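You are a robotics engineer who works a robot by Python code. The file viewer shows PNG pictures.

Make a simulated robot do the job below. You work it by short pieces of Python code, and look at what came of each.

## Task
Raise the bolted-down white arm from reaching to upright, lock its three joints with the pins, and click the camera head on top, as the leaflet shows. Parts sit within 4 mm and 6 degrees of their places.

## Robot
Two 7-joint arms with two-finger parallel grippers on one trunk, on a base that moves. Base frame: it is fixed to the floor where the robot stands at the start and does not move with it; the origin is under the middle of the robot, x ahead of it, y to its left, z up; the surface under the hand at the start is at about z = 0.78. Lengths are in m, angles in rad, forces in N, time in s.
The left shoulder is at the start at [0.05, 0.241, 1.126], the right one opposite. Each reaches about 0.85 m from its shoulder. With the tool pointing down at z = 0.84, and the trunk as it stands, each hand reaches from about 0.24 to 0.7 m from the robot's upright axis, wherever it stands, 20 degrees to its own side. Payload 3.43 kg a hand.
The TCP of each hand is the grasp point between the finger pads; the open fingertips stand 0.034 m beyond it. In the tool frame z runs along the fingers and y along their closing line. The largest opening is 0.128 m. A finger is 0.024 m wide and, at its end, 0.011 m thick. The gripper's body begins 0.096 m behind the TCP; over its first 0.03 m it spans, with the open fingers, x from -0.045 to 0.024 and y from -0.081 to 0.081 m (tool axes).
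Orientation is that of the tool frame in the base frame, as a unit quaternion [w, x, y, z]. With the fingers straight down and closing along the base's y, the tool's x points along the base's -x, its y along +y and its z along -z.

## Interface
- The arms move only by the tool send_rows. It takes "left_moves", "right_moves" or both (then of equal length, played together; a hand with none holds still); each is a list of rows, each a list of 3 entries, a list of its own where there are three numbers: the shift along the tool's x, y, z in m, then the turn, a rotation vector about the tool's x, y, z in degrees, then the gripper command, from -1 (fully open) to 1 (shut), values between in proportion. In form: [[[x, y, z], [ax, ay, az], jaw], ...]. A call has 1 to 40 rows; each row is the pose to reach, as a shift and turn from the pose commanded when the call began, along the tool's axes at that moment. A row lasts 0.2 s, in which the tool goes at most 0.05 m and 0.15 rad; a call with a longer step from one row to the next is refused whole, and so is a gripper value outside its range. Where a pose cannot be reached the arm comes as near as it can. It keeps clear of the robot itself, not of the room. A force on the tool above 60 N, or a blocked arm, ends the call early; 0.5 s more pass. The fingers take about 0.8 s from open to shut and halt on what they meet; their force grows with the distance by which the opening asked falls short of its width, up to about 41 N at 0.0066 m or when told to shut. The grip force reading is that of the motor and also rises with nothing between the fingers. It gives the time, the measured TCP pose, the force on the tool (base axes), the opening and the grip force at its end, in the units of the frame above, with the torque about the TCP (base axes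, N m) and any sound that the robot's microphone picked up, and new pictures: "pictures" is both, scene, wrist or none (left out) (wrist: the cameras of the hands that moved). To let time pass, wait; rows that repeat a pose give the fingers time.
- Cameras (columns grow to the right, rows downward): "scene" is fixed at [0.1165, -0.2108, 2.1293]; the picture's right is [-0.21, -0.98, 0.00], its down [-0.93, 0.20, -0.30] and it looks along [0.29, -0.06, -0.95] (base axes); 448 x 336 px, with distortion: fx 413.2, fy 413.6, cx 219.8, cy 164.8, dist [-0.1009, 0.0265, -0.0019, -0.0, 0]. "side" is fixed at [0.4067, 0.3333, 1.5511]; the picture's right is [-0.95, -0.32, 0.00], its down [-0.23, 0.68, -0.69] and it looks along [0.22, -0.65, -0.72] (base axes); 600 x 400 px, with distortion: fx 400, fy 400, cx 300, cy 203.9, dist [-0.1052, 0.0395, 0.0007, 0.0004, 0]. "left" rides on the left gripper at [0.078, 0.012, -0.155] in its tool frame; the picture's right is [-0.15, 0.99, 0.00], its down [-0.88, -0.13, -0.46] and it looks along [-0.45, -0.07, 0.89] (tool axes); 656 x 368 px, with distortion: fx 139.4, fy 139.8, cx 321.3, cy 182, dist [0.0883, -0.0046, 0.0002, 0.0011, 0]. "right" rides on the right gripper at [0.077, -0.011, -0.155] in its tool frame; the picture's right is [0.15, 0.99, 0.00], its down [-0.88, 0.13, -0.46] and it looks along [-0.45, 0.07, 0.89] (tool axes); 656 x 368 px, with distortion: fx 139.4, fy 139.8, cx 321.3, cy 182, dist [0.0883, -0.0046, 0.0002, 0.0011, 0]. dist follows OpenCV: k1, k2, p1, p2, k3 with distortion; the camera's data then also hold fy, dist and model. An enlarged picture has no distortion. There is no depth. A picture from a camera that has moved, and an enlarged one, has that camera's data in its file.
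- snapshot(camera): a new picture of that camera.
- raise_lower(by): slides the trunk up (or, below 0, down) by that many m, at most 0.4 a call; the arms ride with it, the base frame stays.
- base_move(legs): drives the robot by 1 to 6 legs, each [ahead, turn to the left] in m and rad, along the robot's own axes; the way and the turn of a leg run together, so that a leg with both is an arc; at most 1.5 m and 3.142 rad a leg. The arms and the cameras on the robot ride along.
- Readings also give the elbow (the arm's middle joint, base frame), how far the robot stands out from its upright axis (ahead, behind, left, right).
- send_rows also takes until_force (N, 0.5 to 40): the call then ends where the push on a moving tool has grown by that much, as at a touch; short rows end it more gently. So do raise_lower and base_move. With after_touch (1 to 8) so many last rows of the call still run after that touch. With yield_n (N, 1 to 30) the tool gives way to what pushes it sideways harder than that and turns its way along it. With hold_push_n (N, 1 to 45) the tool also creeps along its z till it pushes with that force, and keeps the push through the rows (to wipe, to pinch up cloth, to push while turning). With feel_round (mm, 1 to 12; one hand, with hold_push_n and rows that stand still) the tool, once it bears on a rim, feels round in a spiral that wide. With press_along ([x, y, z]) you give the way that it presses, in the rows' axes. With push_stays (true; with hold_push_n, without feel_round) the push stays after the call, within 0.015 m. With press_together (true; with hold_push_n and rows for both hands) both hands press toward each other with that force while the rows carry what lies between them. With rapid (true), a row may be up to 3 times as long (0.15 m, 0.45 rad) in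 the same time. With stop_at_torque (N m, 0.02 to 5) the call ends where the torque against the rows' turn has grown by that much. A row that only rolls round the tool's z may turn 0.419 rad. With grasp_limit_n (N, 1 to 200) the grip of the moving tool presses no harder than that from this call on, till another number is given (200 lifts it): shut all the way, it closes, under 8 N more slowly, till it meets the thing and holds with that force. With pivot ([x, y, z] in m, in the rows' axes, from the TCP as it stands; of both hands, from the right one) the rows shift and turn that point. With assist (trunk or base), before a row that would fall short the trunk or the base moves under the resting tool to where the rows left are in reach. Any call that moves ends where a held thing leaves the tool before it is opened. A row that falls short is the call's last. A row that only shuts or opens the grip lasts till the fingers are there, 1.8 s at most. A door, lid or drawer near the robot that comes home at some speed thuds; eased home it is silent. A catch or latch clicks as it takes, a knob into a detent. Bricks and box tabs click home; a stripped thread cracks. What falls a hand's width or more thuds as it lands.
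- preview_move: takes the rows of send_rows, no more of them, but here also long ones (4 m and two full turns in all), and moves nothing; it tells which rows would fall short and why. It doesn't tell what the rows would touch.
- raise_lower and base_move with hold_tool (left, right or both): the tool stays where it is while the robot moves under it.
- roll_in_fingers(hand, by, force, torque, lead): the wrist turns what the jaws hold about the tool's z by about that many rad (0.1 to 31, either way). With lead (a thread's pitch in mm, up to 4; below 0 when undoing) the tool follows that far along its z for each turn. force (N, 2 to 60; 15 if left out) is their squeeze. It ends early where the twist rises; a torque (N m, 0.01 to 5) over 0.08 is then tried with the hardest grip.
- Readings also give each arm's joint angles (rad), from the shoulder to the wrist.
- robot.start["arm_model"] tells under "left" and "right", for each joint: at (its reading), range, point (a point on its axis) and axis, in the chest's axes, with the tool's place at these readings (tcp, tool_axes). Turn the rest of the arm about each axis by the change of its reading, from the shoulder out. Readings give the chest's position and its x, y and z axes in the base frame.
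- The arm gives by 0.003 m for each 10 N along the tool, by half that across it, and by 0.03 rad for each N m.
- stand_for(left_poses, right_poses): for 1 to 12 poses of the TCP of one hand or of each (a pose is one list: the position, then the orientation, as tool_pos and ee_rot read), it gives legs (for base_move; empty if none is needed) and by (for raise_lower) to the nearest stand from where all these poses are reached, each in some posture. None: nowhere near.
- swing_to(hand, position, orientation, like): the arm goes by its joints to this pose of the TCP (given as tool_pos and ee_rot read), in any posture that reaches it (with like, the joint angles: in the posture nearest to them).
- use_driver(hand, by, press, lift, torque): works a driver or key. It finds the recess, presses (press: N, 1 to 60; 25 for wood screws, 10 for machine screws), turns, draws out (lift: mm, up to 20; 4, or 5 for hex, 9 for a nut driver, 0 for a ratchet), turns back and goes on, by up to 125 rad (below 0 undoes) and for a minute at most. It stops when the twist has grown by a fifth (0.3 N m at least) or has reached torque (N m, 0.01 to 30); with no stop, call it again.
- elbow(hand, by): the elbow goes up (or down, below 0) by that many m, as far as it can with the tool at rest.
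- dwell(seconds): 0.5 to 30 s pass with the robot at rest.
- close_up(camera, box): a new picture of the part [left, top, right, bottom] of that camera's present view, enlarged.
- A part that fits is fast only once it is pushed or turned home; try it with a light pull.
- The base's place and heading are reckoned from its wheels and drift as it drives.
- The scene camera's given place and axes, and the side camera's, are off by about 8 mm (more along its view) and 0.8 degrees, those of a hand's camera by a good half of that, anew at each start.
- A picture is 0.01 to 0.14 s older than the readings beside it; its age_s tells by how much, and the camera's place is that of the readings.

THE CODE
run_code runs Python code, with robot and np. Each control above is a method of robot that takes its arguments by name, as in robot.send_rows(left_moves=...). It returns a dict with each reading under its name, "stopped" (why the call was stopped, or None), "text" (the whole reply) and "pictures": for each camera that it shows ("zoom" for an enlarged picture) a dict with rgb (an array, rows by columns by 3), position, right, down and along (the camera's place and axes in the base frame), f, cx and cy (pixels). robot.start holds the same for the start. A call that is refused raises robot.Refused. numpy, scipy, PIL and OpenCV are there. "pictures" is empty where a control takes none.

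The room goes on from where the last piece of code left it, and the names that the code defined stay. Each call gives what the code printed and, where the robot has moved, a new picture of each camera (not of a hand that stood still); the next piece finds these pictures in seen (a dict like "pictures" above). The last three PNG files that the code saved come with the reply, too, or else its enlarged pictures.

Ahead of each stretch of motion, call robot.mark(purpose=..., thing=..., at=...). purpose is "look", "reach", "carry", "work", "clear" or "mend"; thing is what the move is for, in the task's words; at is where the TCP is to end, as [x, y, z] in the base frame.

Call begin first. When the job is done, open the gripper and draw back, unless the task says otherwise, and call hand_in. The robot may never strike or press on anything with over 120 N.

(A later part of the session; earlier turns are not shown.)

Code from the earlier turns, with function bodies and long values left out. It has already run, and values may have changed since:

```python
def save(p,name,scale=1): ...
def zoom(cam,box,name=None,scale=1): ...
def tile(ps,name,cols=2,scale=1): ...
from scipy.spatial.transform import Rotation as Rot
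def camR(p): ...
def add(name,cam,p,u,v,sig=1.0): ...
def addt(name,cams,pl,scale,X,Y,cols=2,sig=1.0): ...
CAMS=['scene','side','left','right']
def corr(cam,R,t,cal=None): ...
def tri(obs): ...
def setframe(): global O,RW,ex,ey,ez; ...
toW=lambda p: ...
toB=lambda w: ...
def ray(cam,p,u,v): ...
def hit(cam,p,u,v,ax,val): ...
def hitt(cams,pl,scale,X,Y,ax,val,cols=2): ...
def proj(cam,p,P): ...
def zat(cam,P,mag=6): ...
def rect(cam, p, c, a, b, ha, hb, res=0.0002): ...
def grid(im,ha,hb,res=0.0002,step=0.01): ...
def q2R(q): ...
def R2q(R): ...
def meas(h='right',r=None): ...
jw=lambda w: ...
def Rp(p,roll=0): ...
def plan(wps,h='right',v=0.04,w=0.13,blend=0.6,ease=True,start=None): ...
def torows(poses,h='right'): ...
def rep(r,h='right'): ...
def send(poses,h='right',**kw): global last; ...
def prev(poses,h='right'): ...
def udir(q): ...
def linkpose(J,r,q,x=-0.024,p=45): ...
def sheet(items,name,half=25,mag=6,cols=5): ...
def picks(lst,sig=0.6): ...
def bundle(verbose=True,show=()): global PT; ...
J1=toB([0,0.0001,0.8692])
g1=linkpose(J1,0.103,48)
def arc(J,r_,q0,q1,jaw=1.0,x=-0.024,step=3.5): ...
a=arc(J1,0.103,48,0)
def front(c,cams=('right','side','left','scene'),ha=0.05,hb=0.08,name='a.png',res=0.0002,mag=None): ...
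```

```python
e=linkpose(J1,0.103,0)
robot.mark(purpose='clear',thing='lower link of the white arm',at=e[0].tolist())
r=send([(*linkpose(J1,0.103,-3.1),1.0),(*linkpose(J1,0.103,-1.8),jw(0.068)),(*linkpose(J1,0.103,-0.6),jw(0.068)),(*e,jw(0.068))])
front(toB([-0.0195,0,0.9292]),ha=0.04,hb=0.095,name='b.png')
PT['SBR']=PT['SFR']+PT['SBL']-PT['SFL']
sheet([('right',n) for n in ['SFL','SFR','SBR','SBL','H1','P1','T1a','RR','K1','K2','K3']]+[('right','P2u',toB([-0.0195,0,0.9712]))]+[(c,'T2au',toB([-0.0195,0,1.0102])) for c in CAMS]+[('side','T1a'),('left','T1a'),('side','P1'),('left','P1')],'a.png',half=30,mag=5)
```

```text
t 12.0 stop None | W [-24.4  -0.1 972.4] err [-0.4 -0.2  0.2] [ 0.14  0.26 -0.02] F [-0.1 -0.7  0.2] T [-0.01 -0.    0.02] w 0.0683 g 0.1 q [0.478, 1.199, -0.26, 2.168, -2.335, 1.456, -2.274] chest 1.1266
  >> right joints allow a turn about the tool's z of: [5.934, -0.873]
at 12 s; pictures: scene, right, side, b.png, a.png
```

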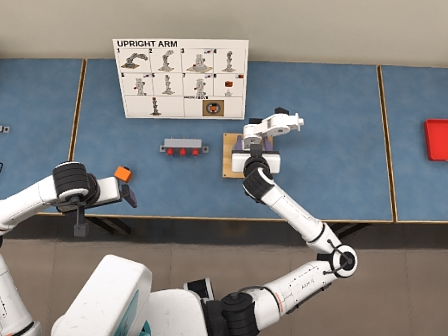

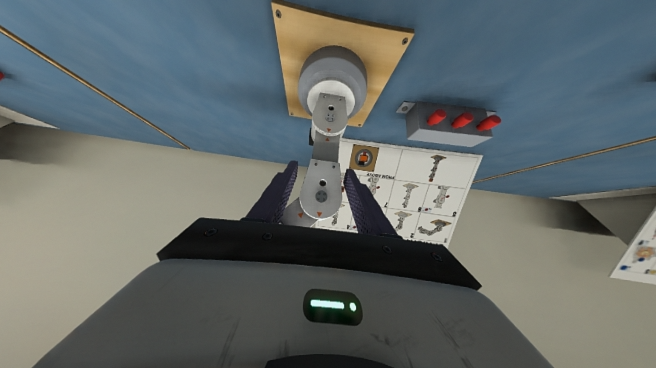

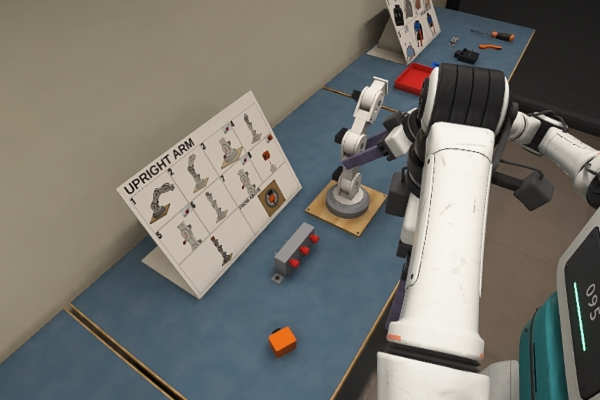

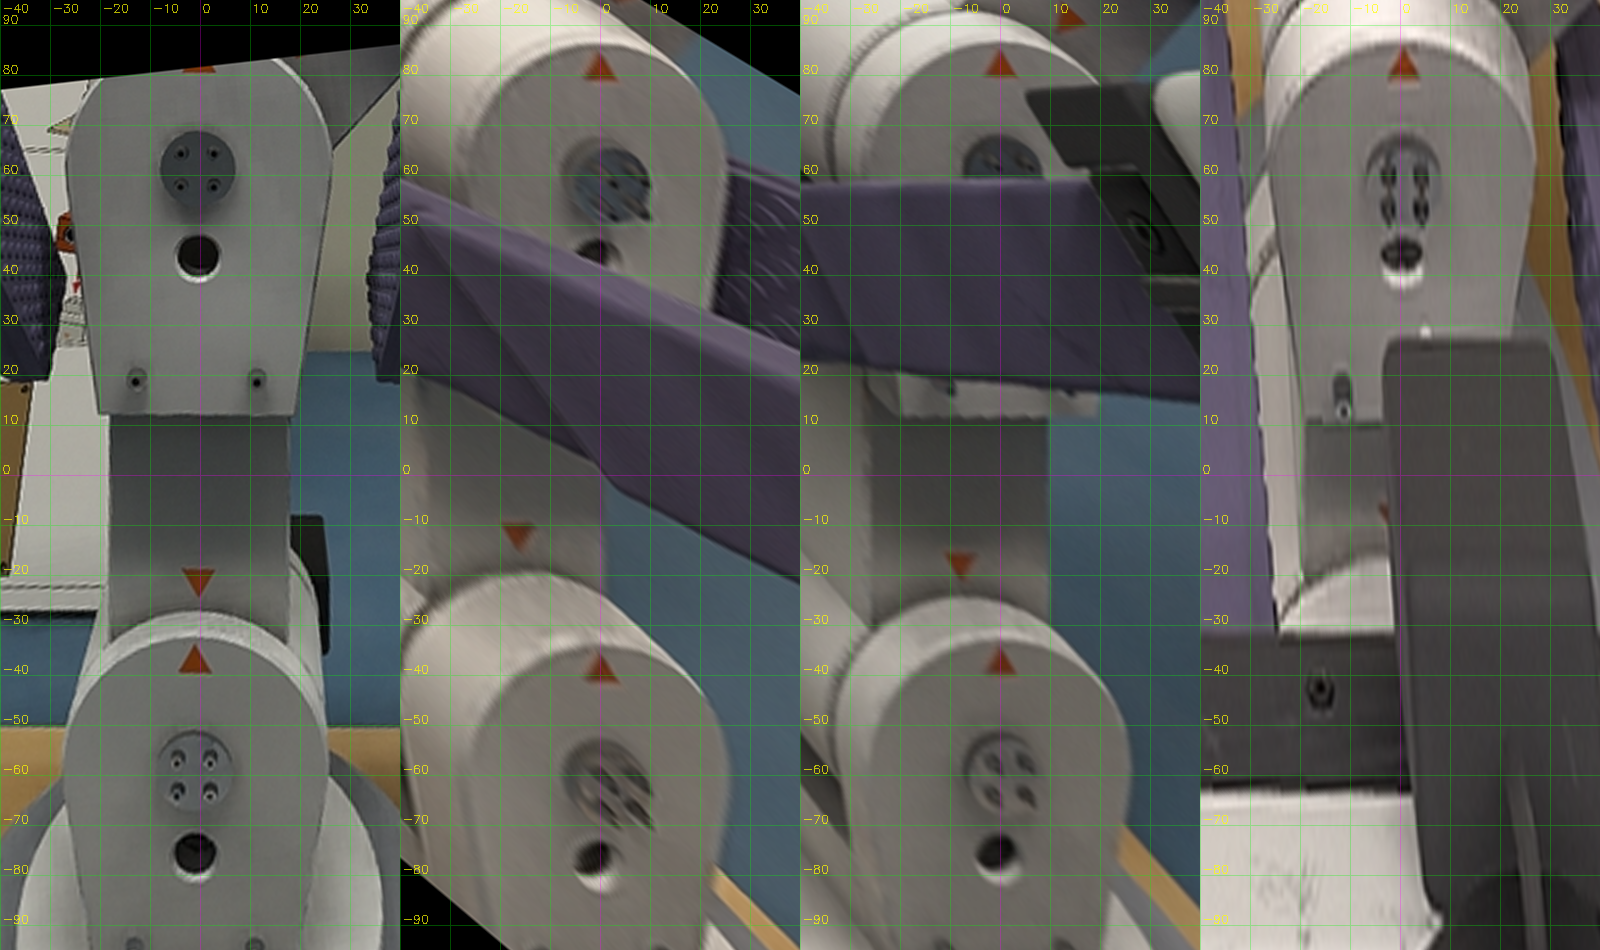

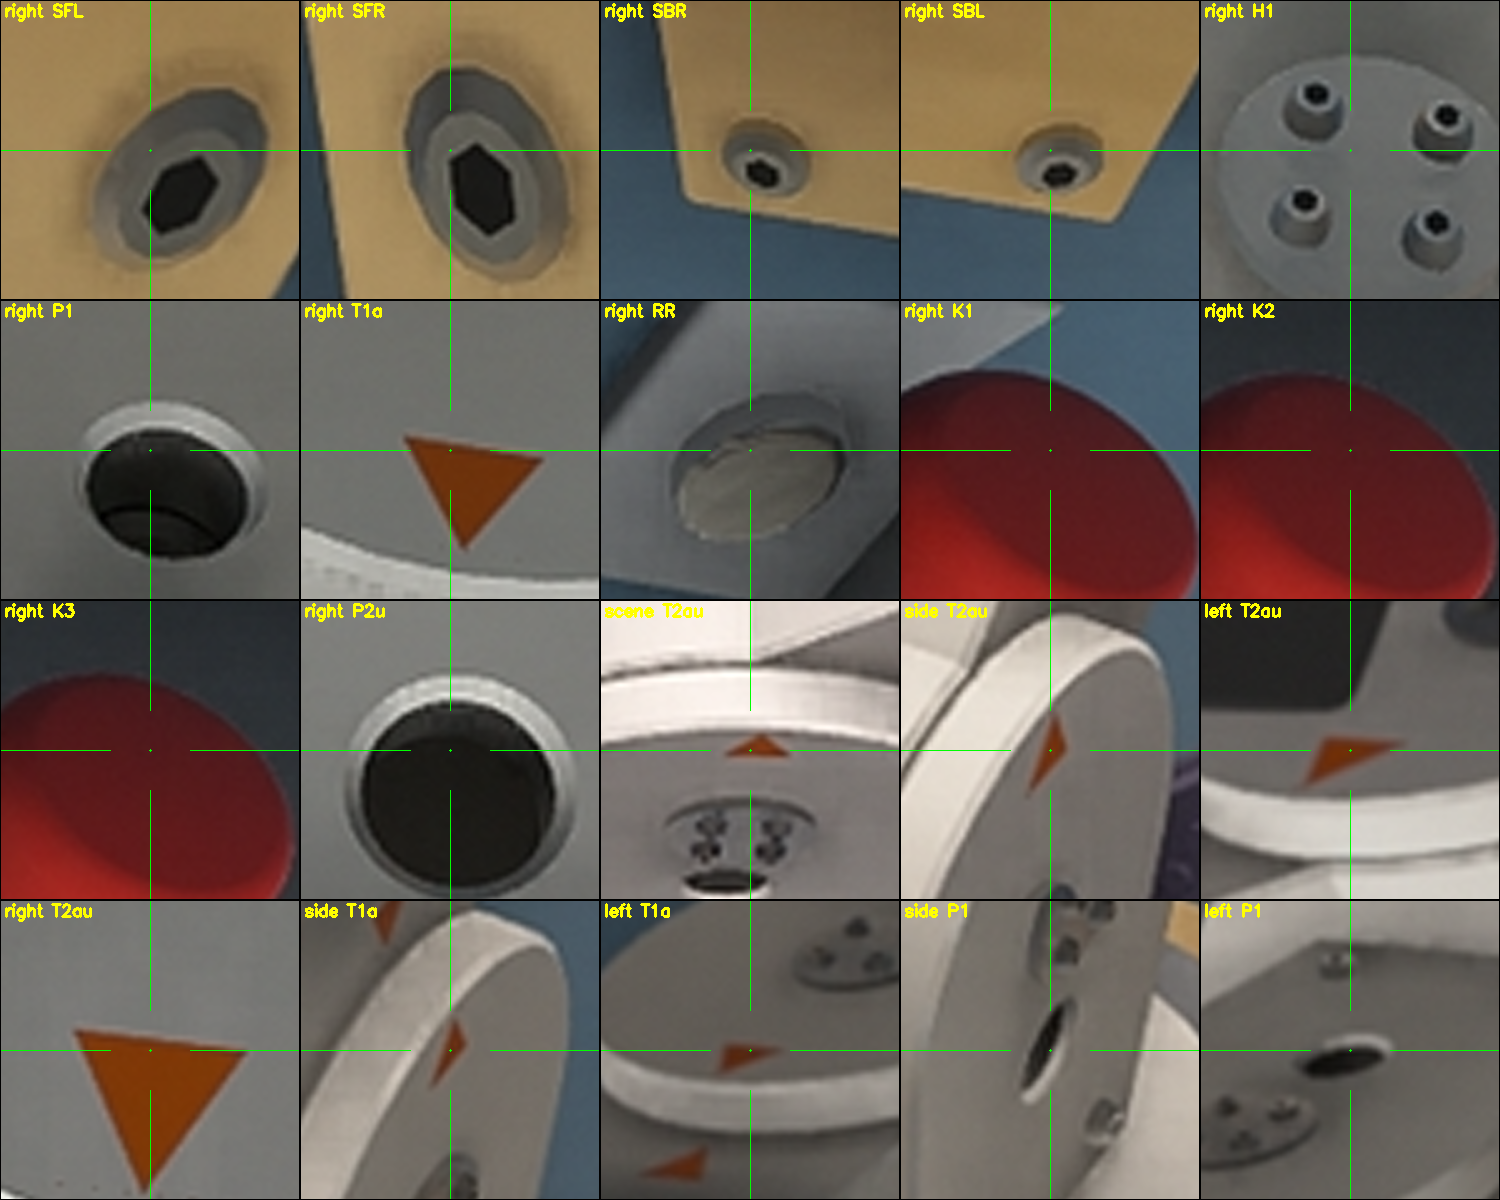

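```python
picks([(181,196),(482,191),(763,174),(1059,174),(1372,180),(171,481),(471,482),(763,485,1.5),(1072,484,1.5),(1372,485,1.5),(170,784,1.5),(461,787),(758,749),(1050,752),(1346,756),(156,1092),(451,1052),(743,1055),(1049,1052),(1344,1056)])
bundle()
c=PT['K3']+0.03*ex
ims=[grid(rect('scene',zat('scene',c),c,ex,ey,0.045,0.02,0.0001),0.045,0.02,0.0001)]
for cam in ('side','right'):
    p=zat(cam,c,6 if cam=='side' else 4);d=c-corr(cam,camR(p),p['position'])[1];b=np.cross(d,ex);b/=np.linalg.norm(b)
    ims.append(grid(rect(cam,p,c,ex,b,0.045,0.02,0.0001),0.045,0.02,0.0001))
tile(ims,'a.png',1)
```

```text
yaw -14.19490935687931 [ 0.532  -0.4069  0.    ]
scene [-1.8  3.7 -1.5] [0.1  0.34 0.48] sd [2.8 2.7 2.8] [0.11 0.12 0.13]
side [ 1.4 -4.3 -5.6] [ 0.07 -0.39 -0.02] sd [2.3 2.3 2.4] [0.13 0.12 0.11]
left [ 0.9  2.2 -2.2] [-0.52  0.08 -0.35] sd [1.5 1.9 1.6] [0.16 0.13 0.14]
right [-0.2 -2.5 -0.7] [-0.18  0.14 -0.23] sd [0.7 0.6 1.1] [0.09 0.1  0.1 ]
H1 [-21.1   0.1 869.3] sd [1.  0.7 0.6] res [1.2, 0.1, 1.1, 0.4, 0.7, 0.5]
H2 [-20.9 -89.  949.7] sd [1.  0.7 0.6] res [0.7, 0.6, 0.5, 0.3]
H3 [ -20.8 -194.1  949.4] sd [1.  0.9 0.9] res [1.1, 0.7, 0.3, 0.7]
K1 [-15.4 262.4 826.5] sd [1.3 1.1 0.8] res [0.4, 0.7, 0.2, 0.4]
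K2 [-15.4 220.6 826.5] sd [1.3 1.  0.8] res [0.5, 0.9, 0.1]
K3 [-15.5 178.7 826.5] sd [1.2 1.  0.8] res [0.3, 1.0, 0.9, 0.1]
P1 [-20.    0.1 851.3] sd [1.  0.7 0.6] res [1.3, 0.6, 1.1, 0.5, 0.4, 0.1, 0.7, 0.4]
P2 [-19.7 -75.6 937.4] sd [1.  0.7 0.6] res [0.4, 0.8, 0.6, 0.1]
P3 [ -19.6 -176.1  949.2] sd [1.  0.9 0.9] res [0.2, 0.7, 0.7, 0.7]
RL [ 19.3 293.5 788.1] sd [1.4 1.1 1. ] res [0.8, 0.7, 0.9]
RR [ 19.6 146.  788.1] sd [1.3 0.9 1. ] res [0.8, 0.5, 0.8, 0.4, 0.5]
SBL [ 72.8  78.  792.3] sd [1.2 0.9 0.7] res [0.8, 0.7, 0.2, 0.4]
SBR [ 73.2 -78.  792.3] sd [1.2 0.8 0.7] res [0.2, 0.1]
SFL [-72.9  78.1 792.3] sd [1.1 0.8 0.7] res [0.4, 0.4, 0.1, 0.6, 0.2, 0.6, 0.5]
SFR [-72.8 -78.  792.3] sd [1.  0.7 0.7] res [0.4, 0.2, 1.2, 0.2, 0.7, 0.4]
T1a [-20.    0.1 890.3] sd [1.  0.7 0.6] res [0.8, 0.5, 0.9, 0.3, 0.4, 0.4, 0.8]
T1b [-12.9 -24.4 891.3] sd [1.  0.7 0.6] res [0.5, 0.5, 0.2, 0.1]
T2a [ -19.8 -104.6  963.7] sd [1.  0.7 0.6] res [0.6, 0.7, 0.3, 0.4]
T2au [ -20.    -0.5 1010.2] sd [1.  0.8 0.6] res [0.4, 0.3, 0.7, 0.5]
T2b [ -13.5 -122.1  949.7] sd [1.  0.7 0.6] res [0.6, 1.1, 0.6]
T3a [ -19.7 -215.1  949.2] sd [1.  1.  0.9] res [0.7, 0.3, 0.2, 0.3]
at 12 s; pictures: a.png
```

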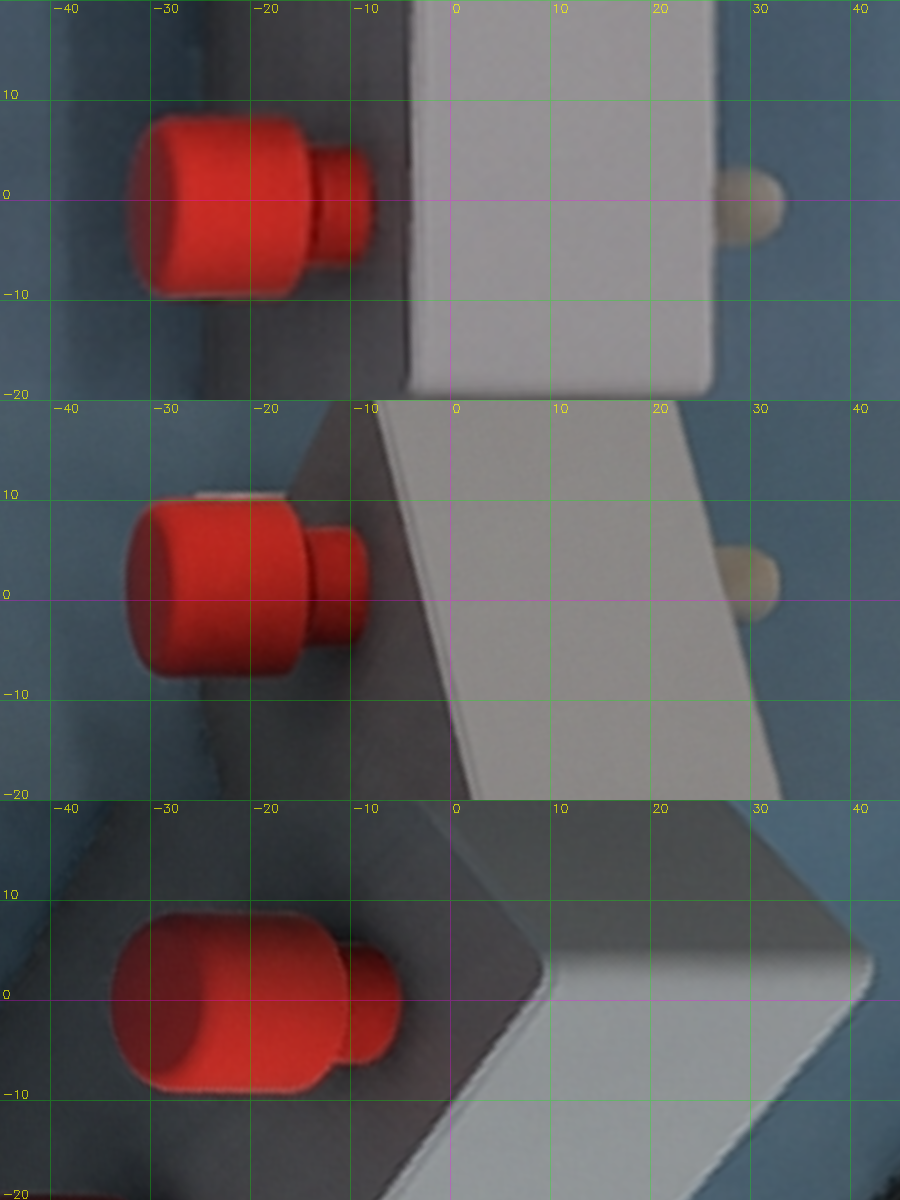

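```python
R45=Rp(45);z45=R45.apply([0,0,1])
def pinpose(face,y,z): return toB([face-0.035,y,z+0.018])
gp=pinpose(0.0045,0.1785,0.8262)
robot.mark(purpose='reach',thing='first pin',at=gp.tolist())
r=send(plan([(toB([-0.075,0,0.972]),R45,jw(0.068)),(toB([-0.08,0.06,0.94]),R45,jw(0.05)),(gp-0.028*z45,R45,jw(0.03))],blend=0.35))
sheet([('right',n) for n in ['SFL','SFR','SBL','H1','P1','T1a','T2au','RL','RR','K1','K2','K3']],'a.png',half=60,mag=3,cols=4)
```

```text
t 14.1 stop None | W [-52.2 177.6 864.5] err [-1.9 -0.9  0.5] [-0.12 -0.03  0.09] F [-0.5  0.6 -0.3] T [-0.01  0.02  0.02] w 0.0322 g 0.0 q [0.798, 0.75, -1.014, 2.117, -2.826, 1.623, -1.868] chest 1.1265
  >> right joints allow a turn about the tool's z of: [4.887, -2.094]
at 14 s; pictures: scene, right, side, a.png
```

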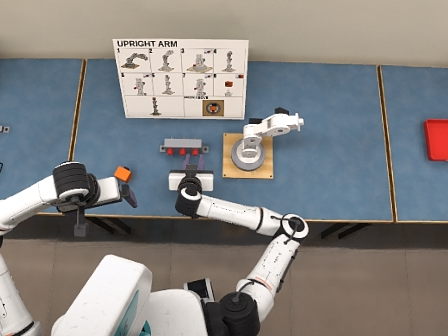

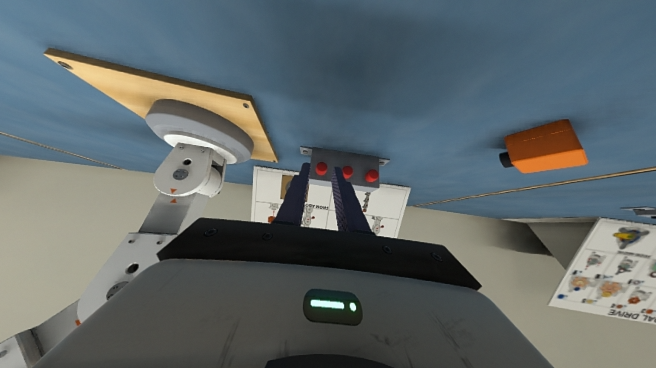

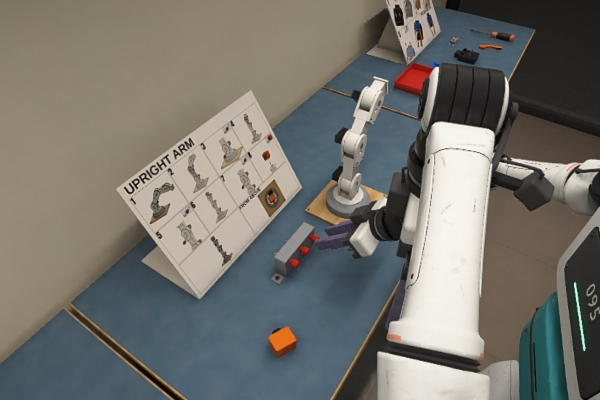

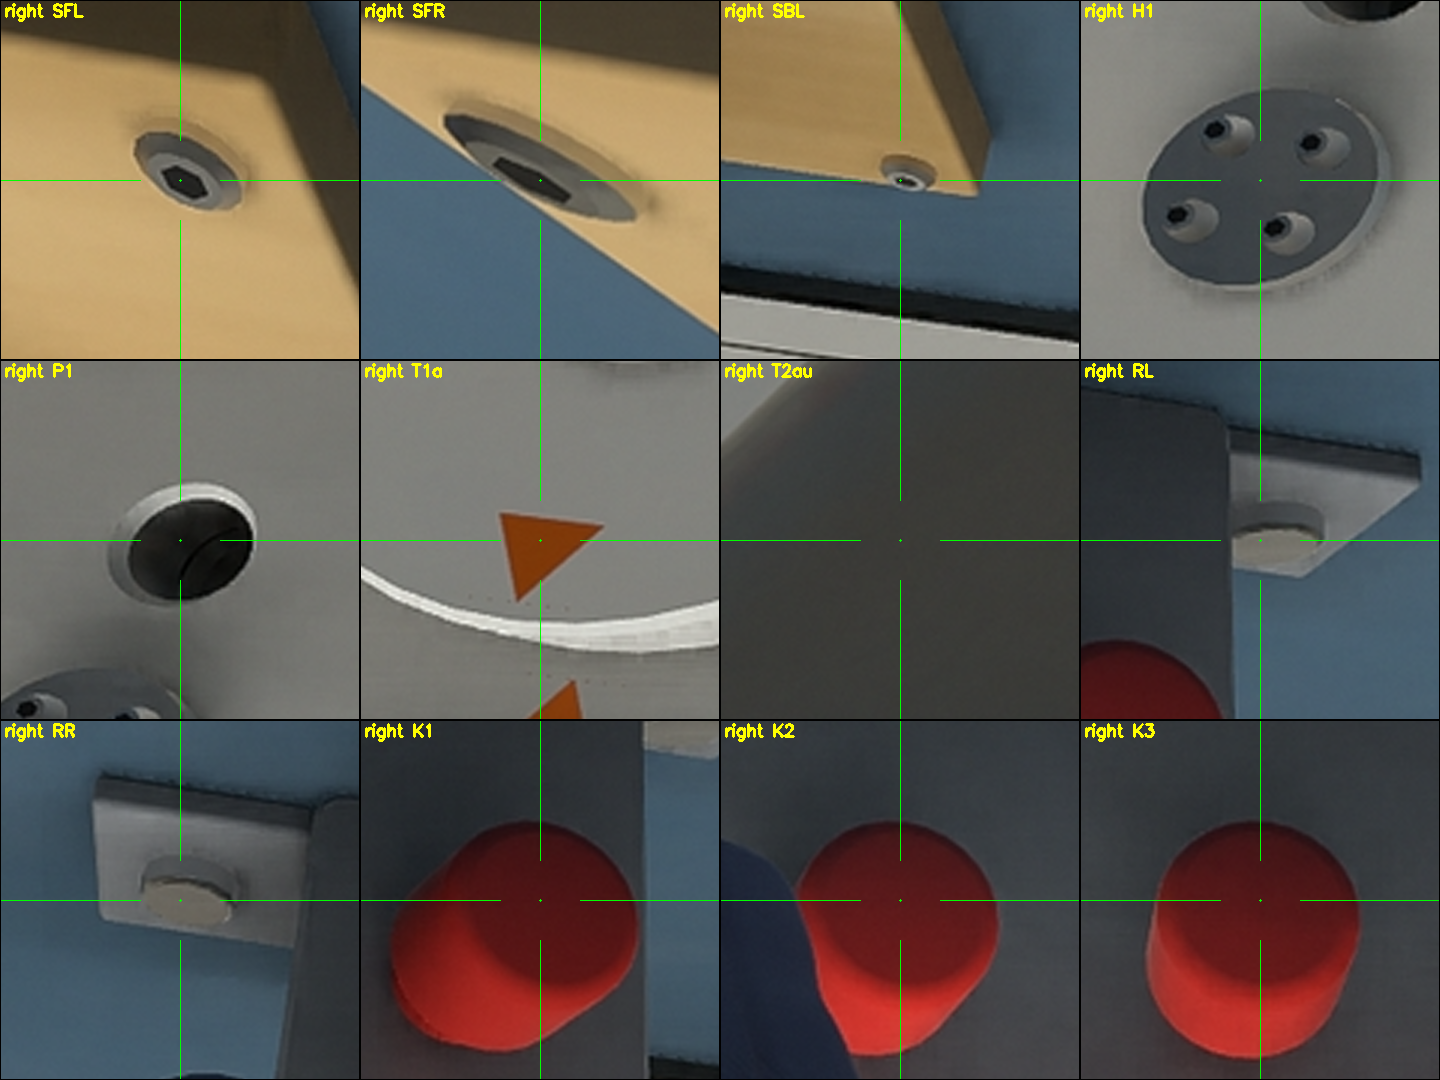

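```python
picks([(184,182),(532,180),(907,182),(1262,186),(182,543),(540,546),(1276,546,1.5),(186,901,1.2),(549,903,1.2),(903,904,1.2),(1259,903,1.2)])
bundle(False);R45=Rp(45);z45=R45.apply([0,0,1])
for n in ('K1','K2','K3','P1','T2au'): print(n,toW(PT[n])*1000)
k=toW(PT['K3']);gp=pinpose(k[0]+0.020,k[1],k[2])
r=send(plan([(gp,R45,jw(0.03))],v=0.015)+[(gp,R45,jw(0.03))])
err=(meas()[0]-gp)@RW
if abs(err[1])<0.001:
    r=send([(gp,R45,1.0)],grasp_limit_n=200)
tile([zat('side',PT['K3']),zat('right',PT['K3']),zat('left',PT['K3']),zat('scene',PT['K3'])],'a.png',2,1.2)
```

```text
yaw -14.139932052676816 [ 0.5317 -0.4063  0.    ]
scene [-0.5  4.5 -2.2] [0.11 0.26 0.45] sd [2.5 2.6 2.4] [0.11 0.1  0.1 ]
side [ 2.5 -4.6 -6.5] [ 0.02 -0.44 -0.04] sd [2.1 2.2 2. ] [0.12 0.12 0.09]
left [ 1.   1.7 -2.9] [-0.51  0.13 -0.36] sd [1.5 1.8 1.5] [0.15 0.13 0.13]
right [-0.3 -2.9 -1. ] [-0.19  0.19 -0.2 ] sd [0.7 0.5 1. ] [0.07 0.08 0.07]
K1 [-15.3373 262.3008 826.6666]
K2 [-15.473  220.2274 826.6668]
K3 [-15.635  178.2285 826.6855]
P1 [-19.966   -0.001  851.2061]
T2au [ -19.931    -0.7779 1010.18  ]
t 15.1 stop None | W [-32.2 178.3 843.8] err [-1.6  0.1 -0.9] [-0.02 -0.02  0.08] F [-0.3  0.  -1.3] T [-0.    0.01  0.03] w 0.0292 g 0.1 q [0.787, 0.738, -1.031, 2.028, -2.847, 1.539, -1.878] chest 1.1265
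  >> right joints allow a turn about the tool's z of: [4.887, -2.094]
t 15.9 stop None | W [-32.5 178.5 843.8] err [-1.8  0.2 -0.9] [ 0.04 -0.01  0.23] F [0.1 2.  0.4] T [0.03 0.02 0.16] w 0.0157 g 41.0 q [0.787, 0.744, -1.03, 2.03, -2.845, 1.534, -1.88] chest 1.1265
  >> right joints allow a turn about the tool's z of: [4.887, -2.094]
at 16 s; pictures: scene, right, side, a.png
```

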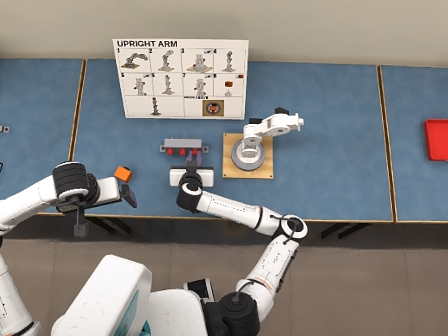

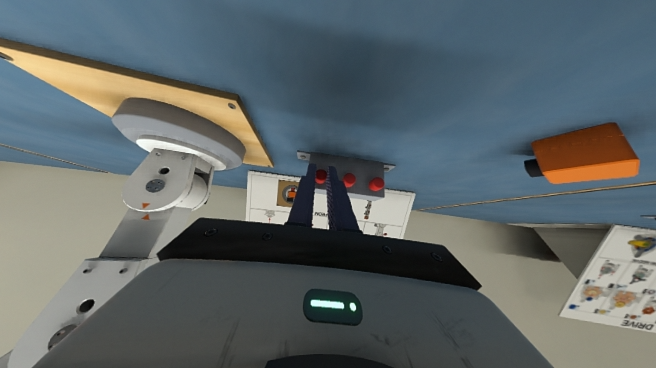

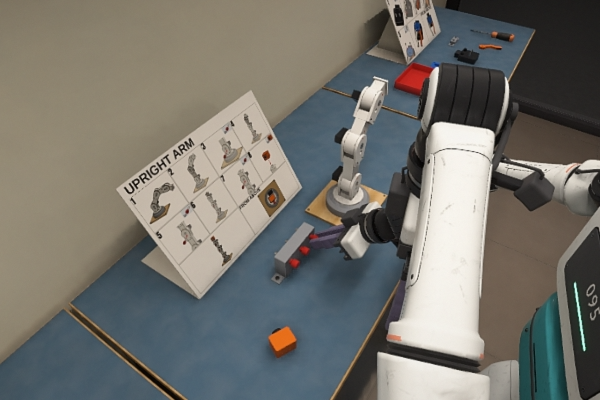

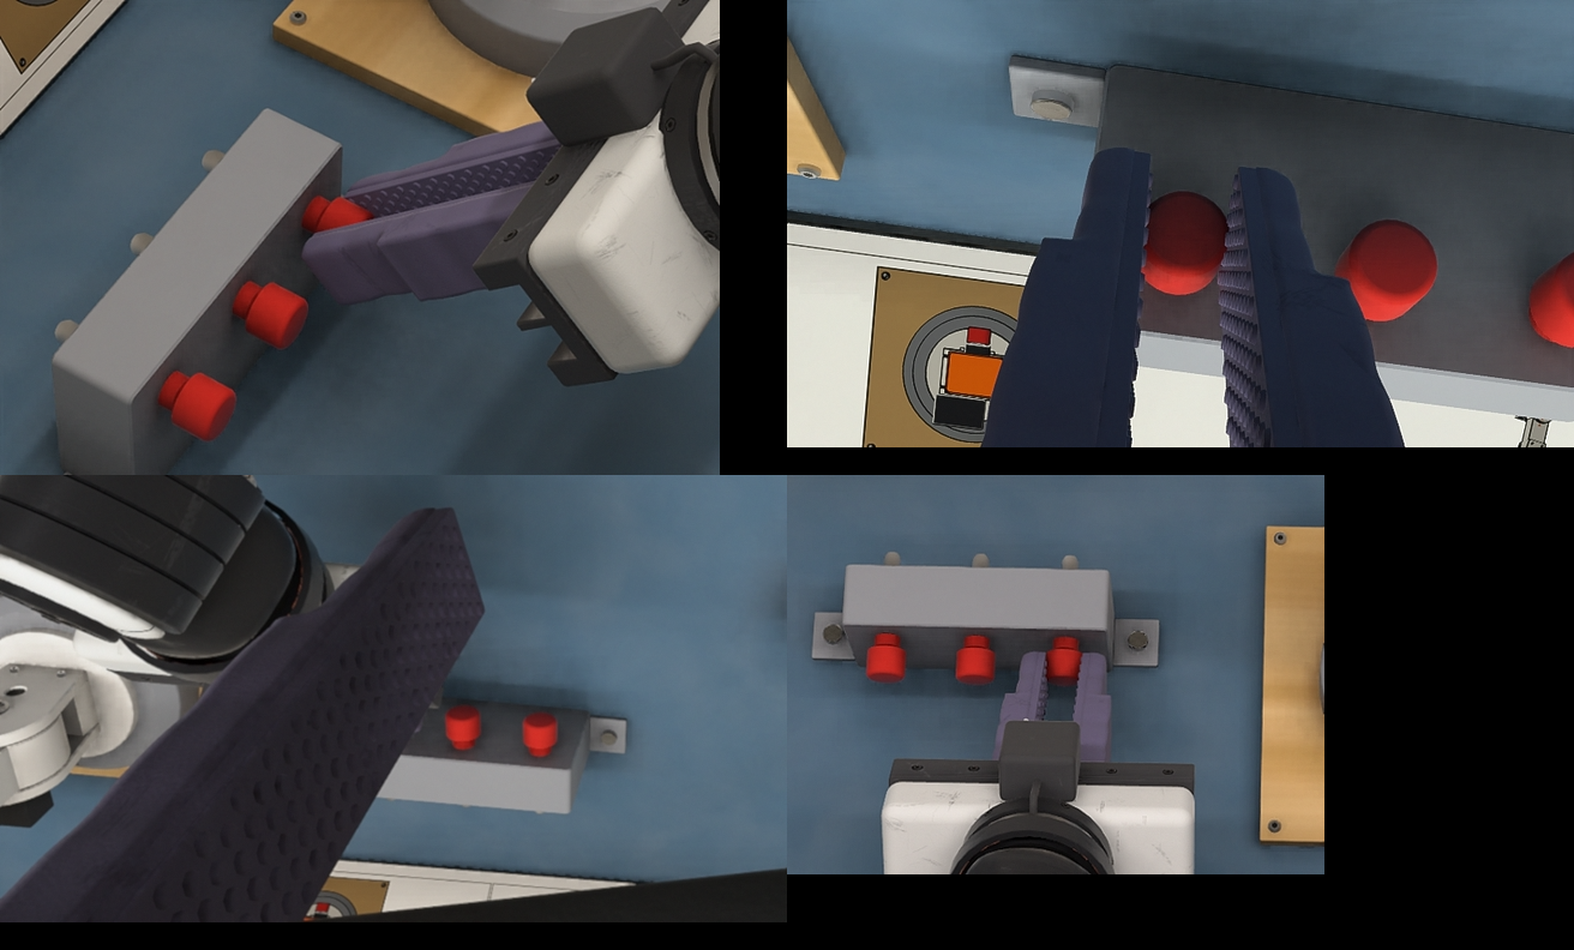

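```python
def hold_pin(K):
    global tipT,headT
    p,R=meas();headT=R.inv().apply(PT[K]-p);tipT=R.inv().apply(PT[K]+0.063*ex-p);print('head,tip in tool',headT*1000,tipT*1000)
hold_pin('K3')
def tcp_for_tip(P): return P-R45.apply(tipT)
hole=PT['P1']
robot.mark(purpose='carry',thing='first pin',at=tcp_for_tip(hole+0.043*ex).tolist())
r=send(plan([(gp-0.048*ex,R45,1.0)],v=0.01),until_force=20)
if not r['stopped']:
    pi=tcp_for_tip(hole-0.005*ex)
    r=send(plan([(gp-0.066*ex+0.004*ez,R45,1.0),(pi-0.008*ex+0.06*ey,R45,1.0),(pi,R45,1.0)],blend=0.3)+[(pi,R45,1.0)])
def pinview(name='a.png',cams=('side','left','scene')):
    p,R=meas();c=p+R.apply(tipT);print('tip by kinematics',toW(c)*1000)
    c0=hole+ex*((c-hole)@ex-0.025);ims=[]
    for cam in cams:
        z=zat(cam,c0);d=c0-corr(cam,camR(z),z['position'])[1];b=np.cross(d,ex);b/=np.linalg.norm(b);print(cam,'up is',b@RW)
        ims.append(grid(rect(cam,z,c0,ex,b,0.045,0.02,0.0001),0.045,0.02,0.0001))
    ims.append(grid(rect('right',zat('right',hole),hole,-ey,ez,0.045,0.02,0.0001),0.045,0.02,0.0001))
    tile(ims,name,2)
pinview()
```

```text
head,tip in tool [ 0.2002 -0.3136 24.0082] [-44.3376  -0.5675  68.5651]
t 18.5 stop None | W [-78.6 178.6 844.4] err [ 0.   0.4 -0.3] [-0.14 -0.04 -0.21] F [-0.2 -0.7  0.2] T [ 0.03  0.02 -0.02] w 0.0157 g 40.6 q [0.808, 0.791, -1.14, 2.189, -2.862, 1.63, -1.749] chest 1.1258
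  >> right joints allow a turn about the tool's z of: [4.712, -2.094]
t 20.3 stop None | W [-106.2    1.6  867.8] err [-1.4  1.  -0.5] [-0.08 -0.03 -0.07] F [ 0.7 -0.7  0.2] T [-0.02 -0.    0.01] w 0.0157 g 41.3 q [0.667, 1.557, -1.061, 2.414, -2.69, 1.091, -1.696] chest 1.1257
  >> right joints allow a turn about the tool's z of: [4.712, -1.222]
tip by kinematics [-26.3589   0.9082 850.7079]
side up is [-0.     -0.7179  0.6961]
left up is [ 0.     -0.7744  0.6327]
scene up is [-0.     -0.9976  0.069 ]
at 20 s; pictures: scene, right, side, a.png
```

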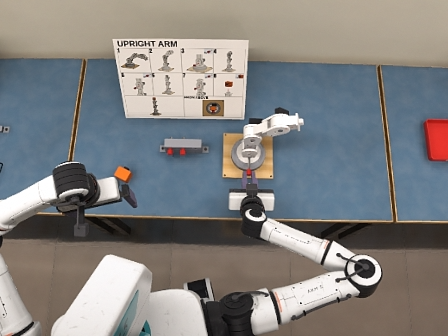

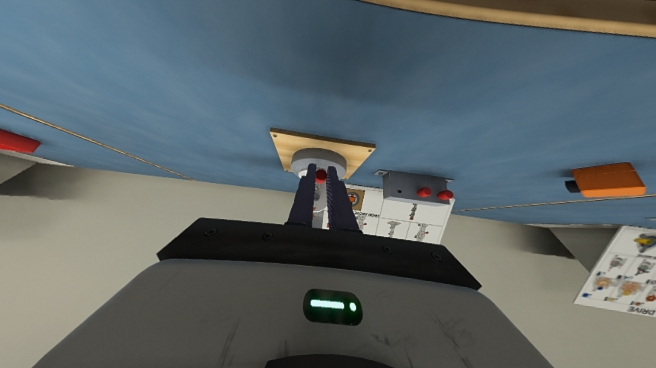

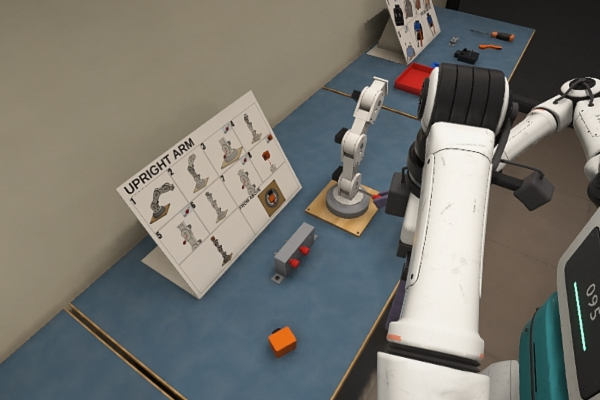

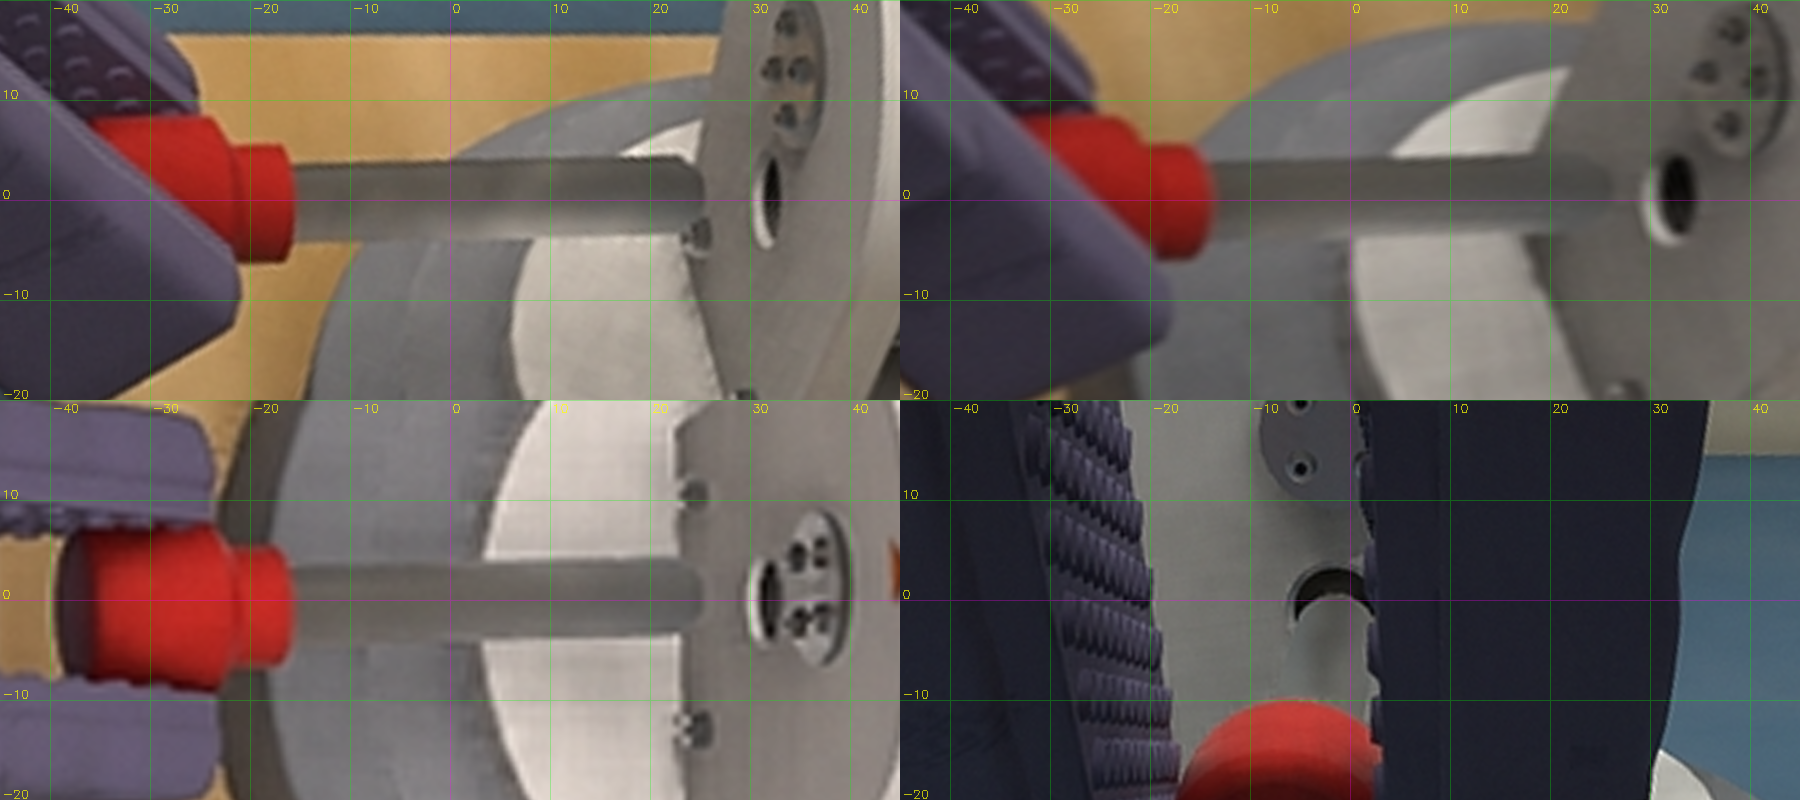

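```python
def aim(dy,dz,yaw,pitch):
    # dy,dz: seen offset of the tip from the hole's axis; yaw (left +), pitch (up +) of the pin in degrees
    global tipT,Rin
    p,R=meas();c=p+R.apply(tipT);c=hole+ex*((c-hole)@ex)+dy*ey+dz*ez;tipT=R.inv().apply(c-p)
    Rin=Rot.from_rotvec(np.radians(-yaw*ez+pitch*ey))*R
def at_depth(d,j=1.0): return (hole+d*ex-Rin.apply(tipT),Rin,j)
def depth():
    p,R=meas();print('tip from hole',np.round((p+R.apply(tipT)-hole)@RW*1000,1))
aim(-0.0005,0.0002,-1.2,0.2)
robot.mark(purpose='work',thing='first pin',at=at_depth(0.043)[0].tolist())
r=send([at_depth(d) for d in (-0.004,-0.002,0.0,0.002,0.005,0.009,0.014,0.019,0.024,0.029,0.034,0.038,0.041,0.043,0.045,0.047)],until_force=14)
depth();pinview()
```

```text
t 23.9 stop None | W [-57.5   0.3 869.3] err [-4.7 -0.1  1.4] [-0.17  0.19 -0.01] F [-9.5 -2.7  4.3] T [-0.03  0.11 -0.1 ] w 0.0164 g 41.0 q [0.714, 1.456, -1.014, 2.236, -2.576, 1.054, -1.869] chest 1.1267
  >> right joints allow a turn about the tool's z of: [5.934, -1.047]
tip from hole [42.2 -0.1  1.2]
tip by kinematics [ 22.2341  -0.1375 852.369 ]
side up is [-0.     -0.7179  0.6961]
left up is [-0.    -0.775  0.632]
scene up is [-0.     -0.9976  0.069 ]
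at 24 s; pictures: scene, right, side, a.png
```

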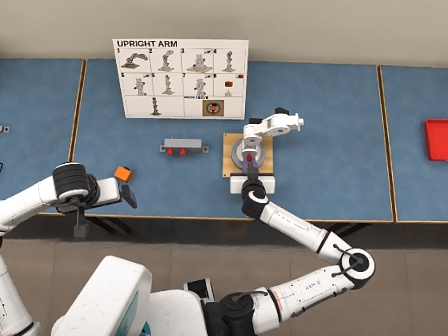

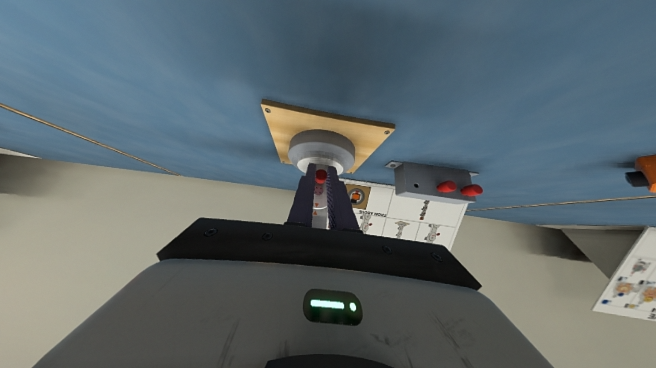

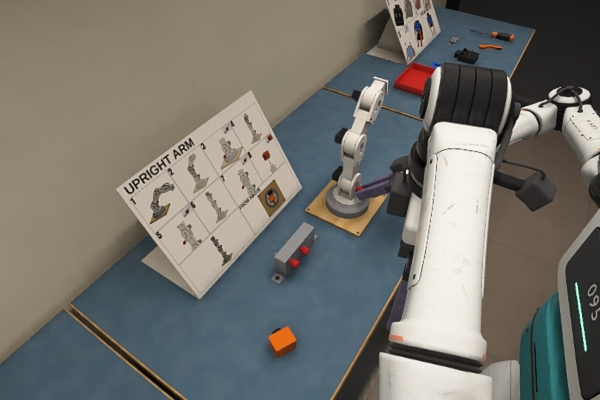

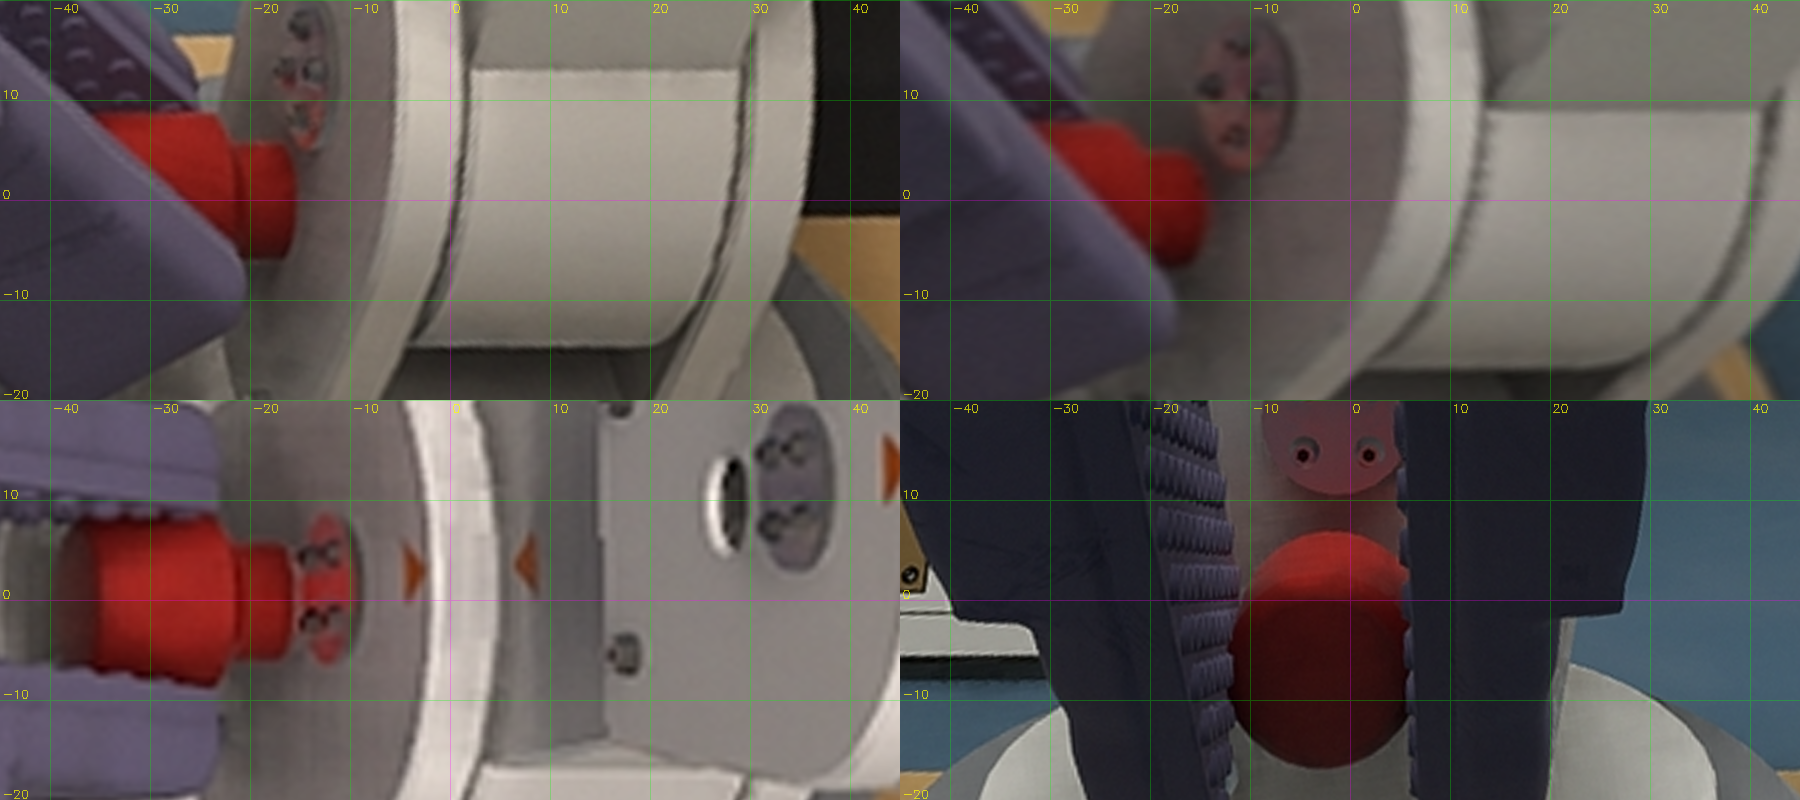

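```python
r=send([at_depth(d) for d in (0.0485,0.050,0.050)])
depth();pinview()
```

```text
t 24.5 stop None | W [-57.4   0.4 869.4] err [-7.6 -0.   1.5] [-0.09  0.35  0.04] F [-15.4  -1.5   4.7] T [-0.05  0.11 -0.12] w 0.0163 g 40.6 q [0.717, 1.452, -1.012, 2.232, -2.567, 1.056, -1.876] chest 1.1267
  >> right joints allow a turn about the tool's z of: [5.934, -1.047]
tip from hole [42.2 -0.   1. ]
tip by kinematics [ 22.2832  -0.0181 852.2425]
side up is [-0.     -0.7179  0.6961]
left up is [ 0.    -0.775  0.632]
scene up is [-0.     -0.9976  0.069 ]
at 25 s; pictures: scene, side, a.png
```

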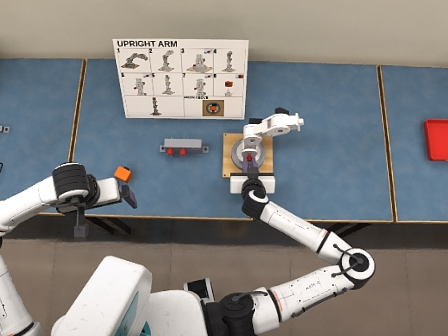

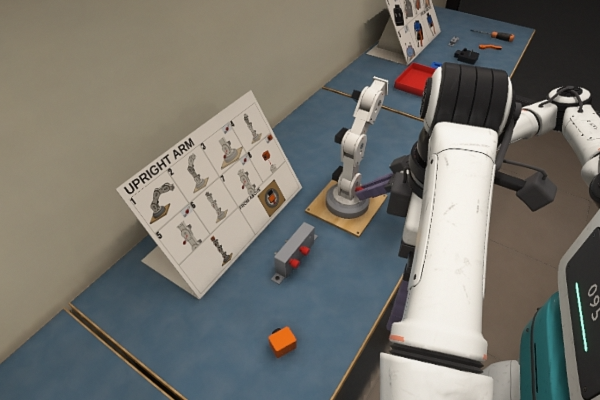

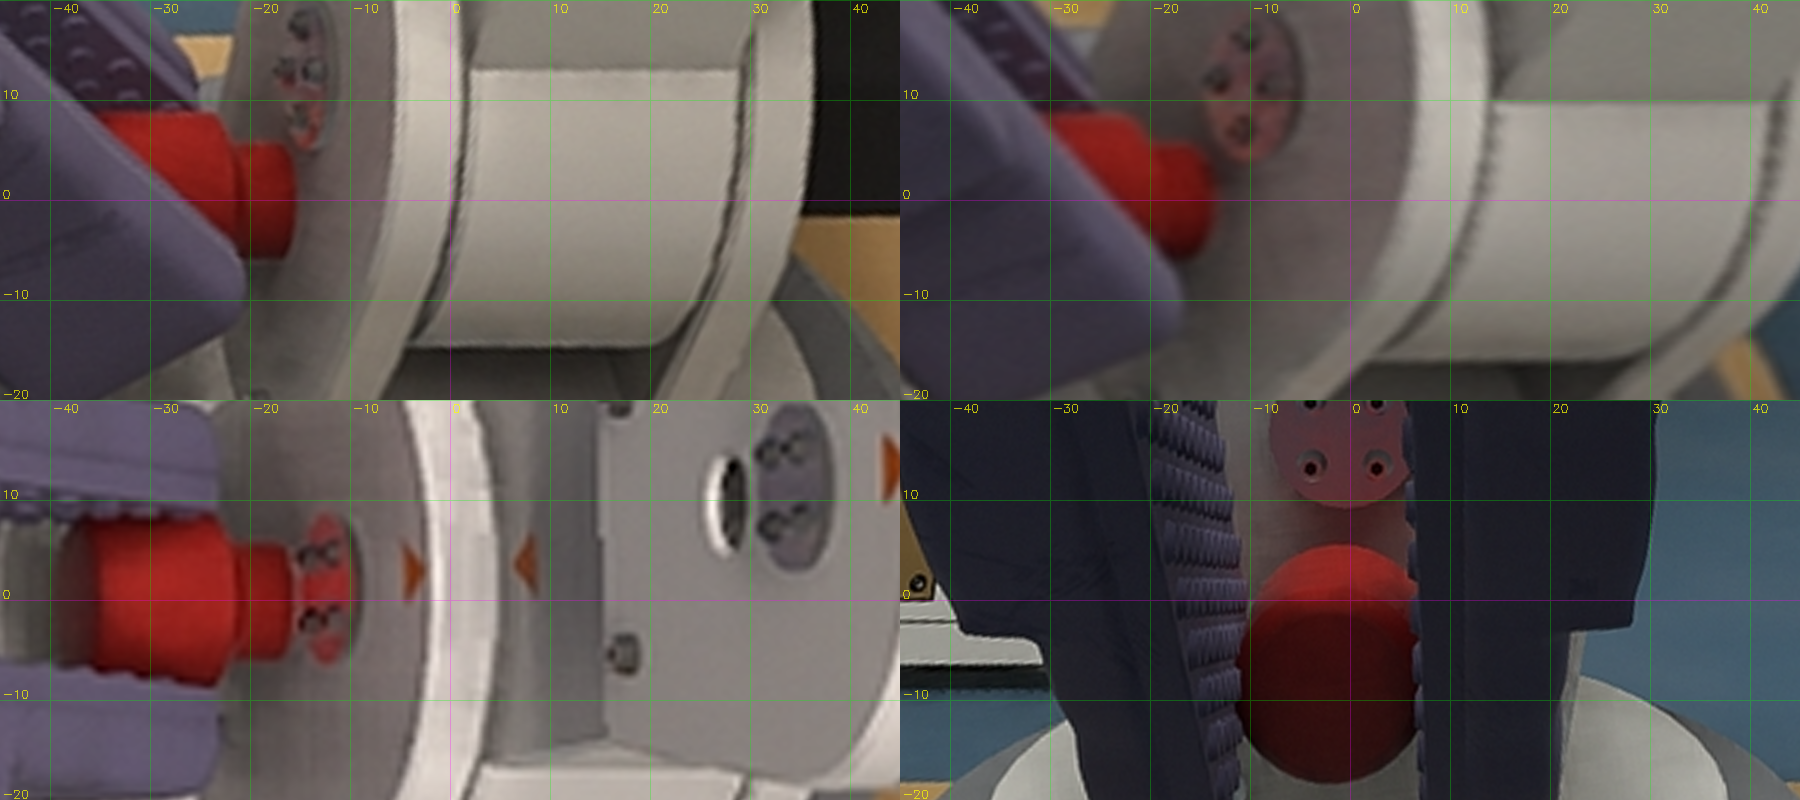

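```python
r=send([at_depth(d) for d in (0.044,0.0395,0.0395,0.0395)])
depth()
```

```text
t 25.6 stop None | W [-60.1  -0.6 868.2] err [ 0.2 -1.   0.3] [-0.08 -0.06  0.14] F [ 0.7 -2.1  0.4] T [-0.06 -0.02 -0.12] w 0.0164 g 40.9 q [0.705, 1.468, -1.016, 2.257, -2.595, 1.054, -1.847] chest 1.1269
  >> right joints allow a turn about the tool's z of: [4.887, -1.047]
tip from hole [39.7 -0.9  0.4]
at 26 s; pictures: scene, right, side
```

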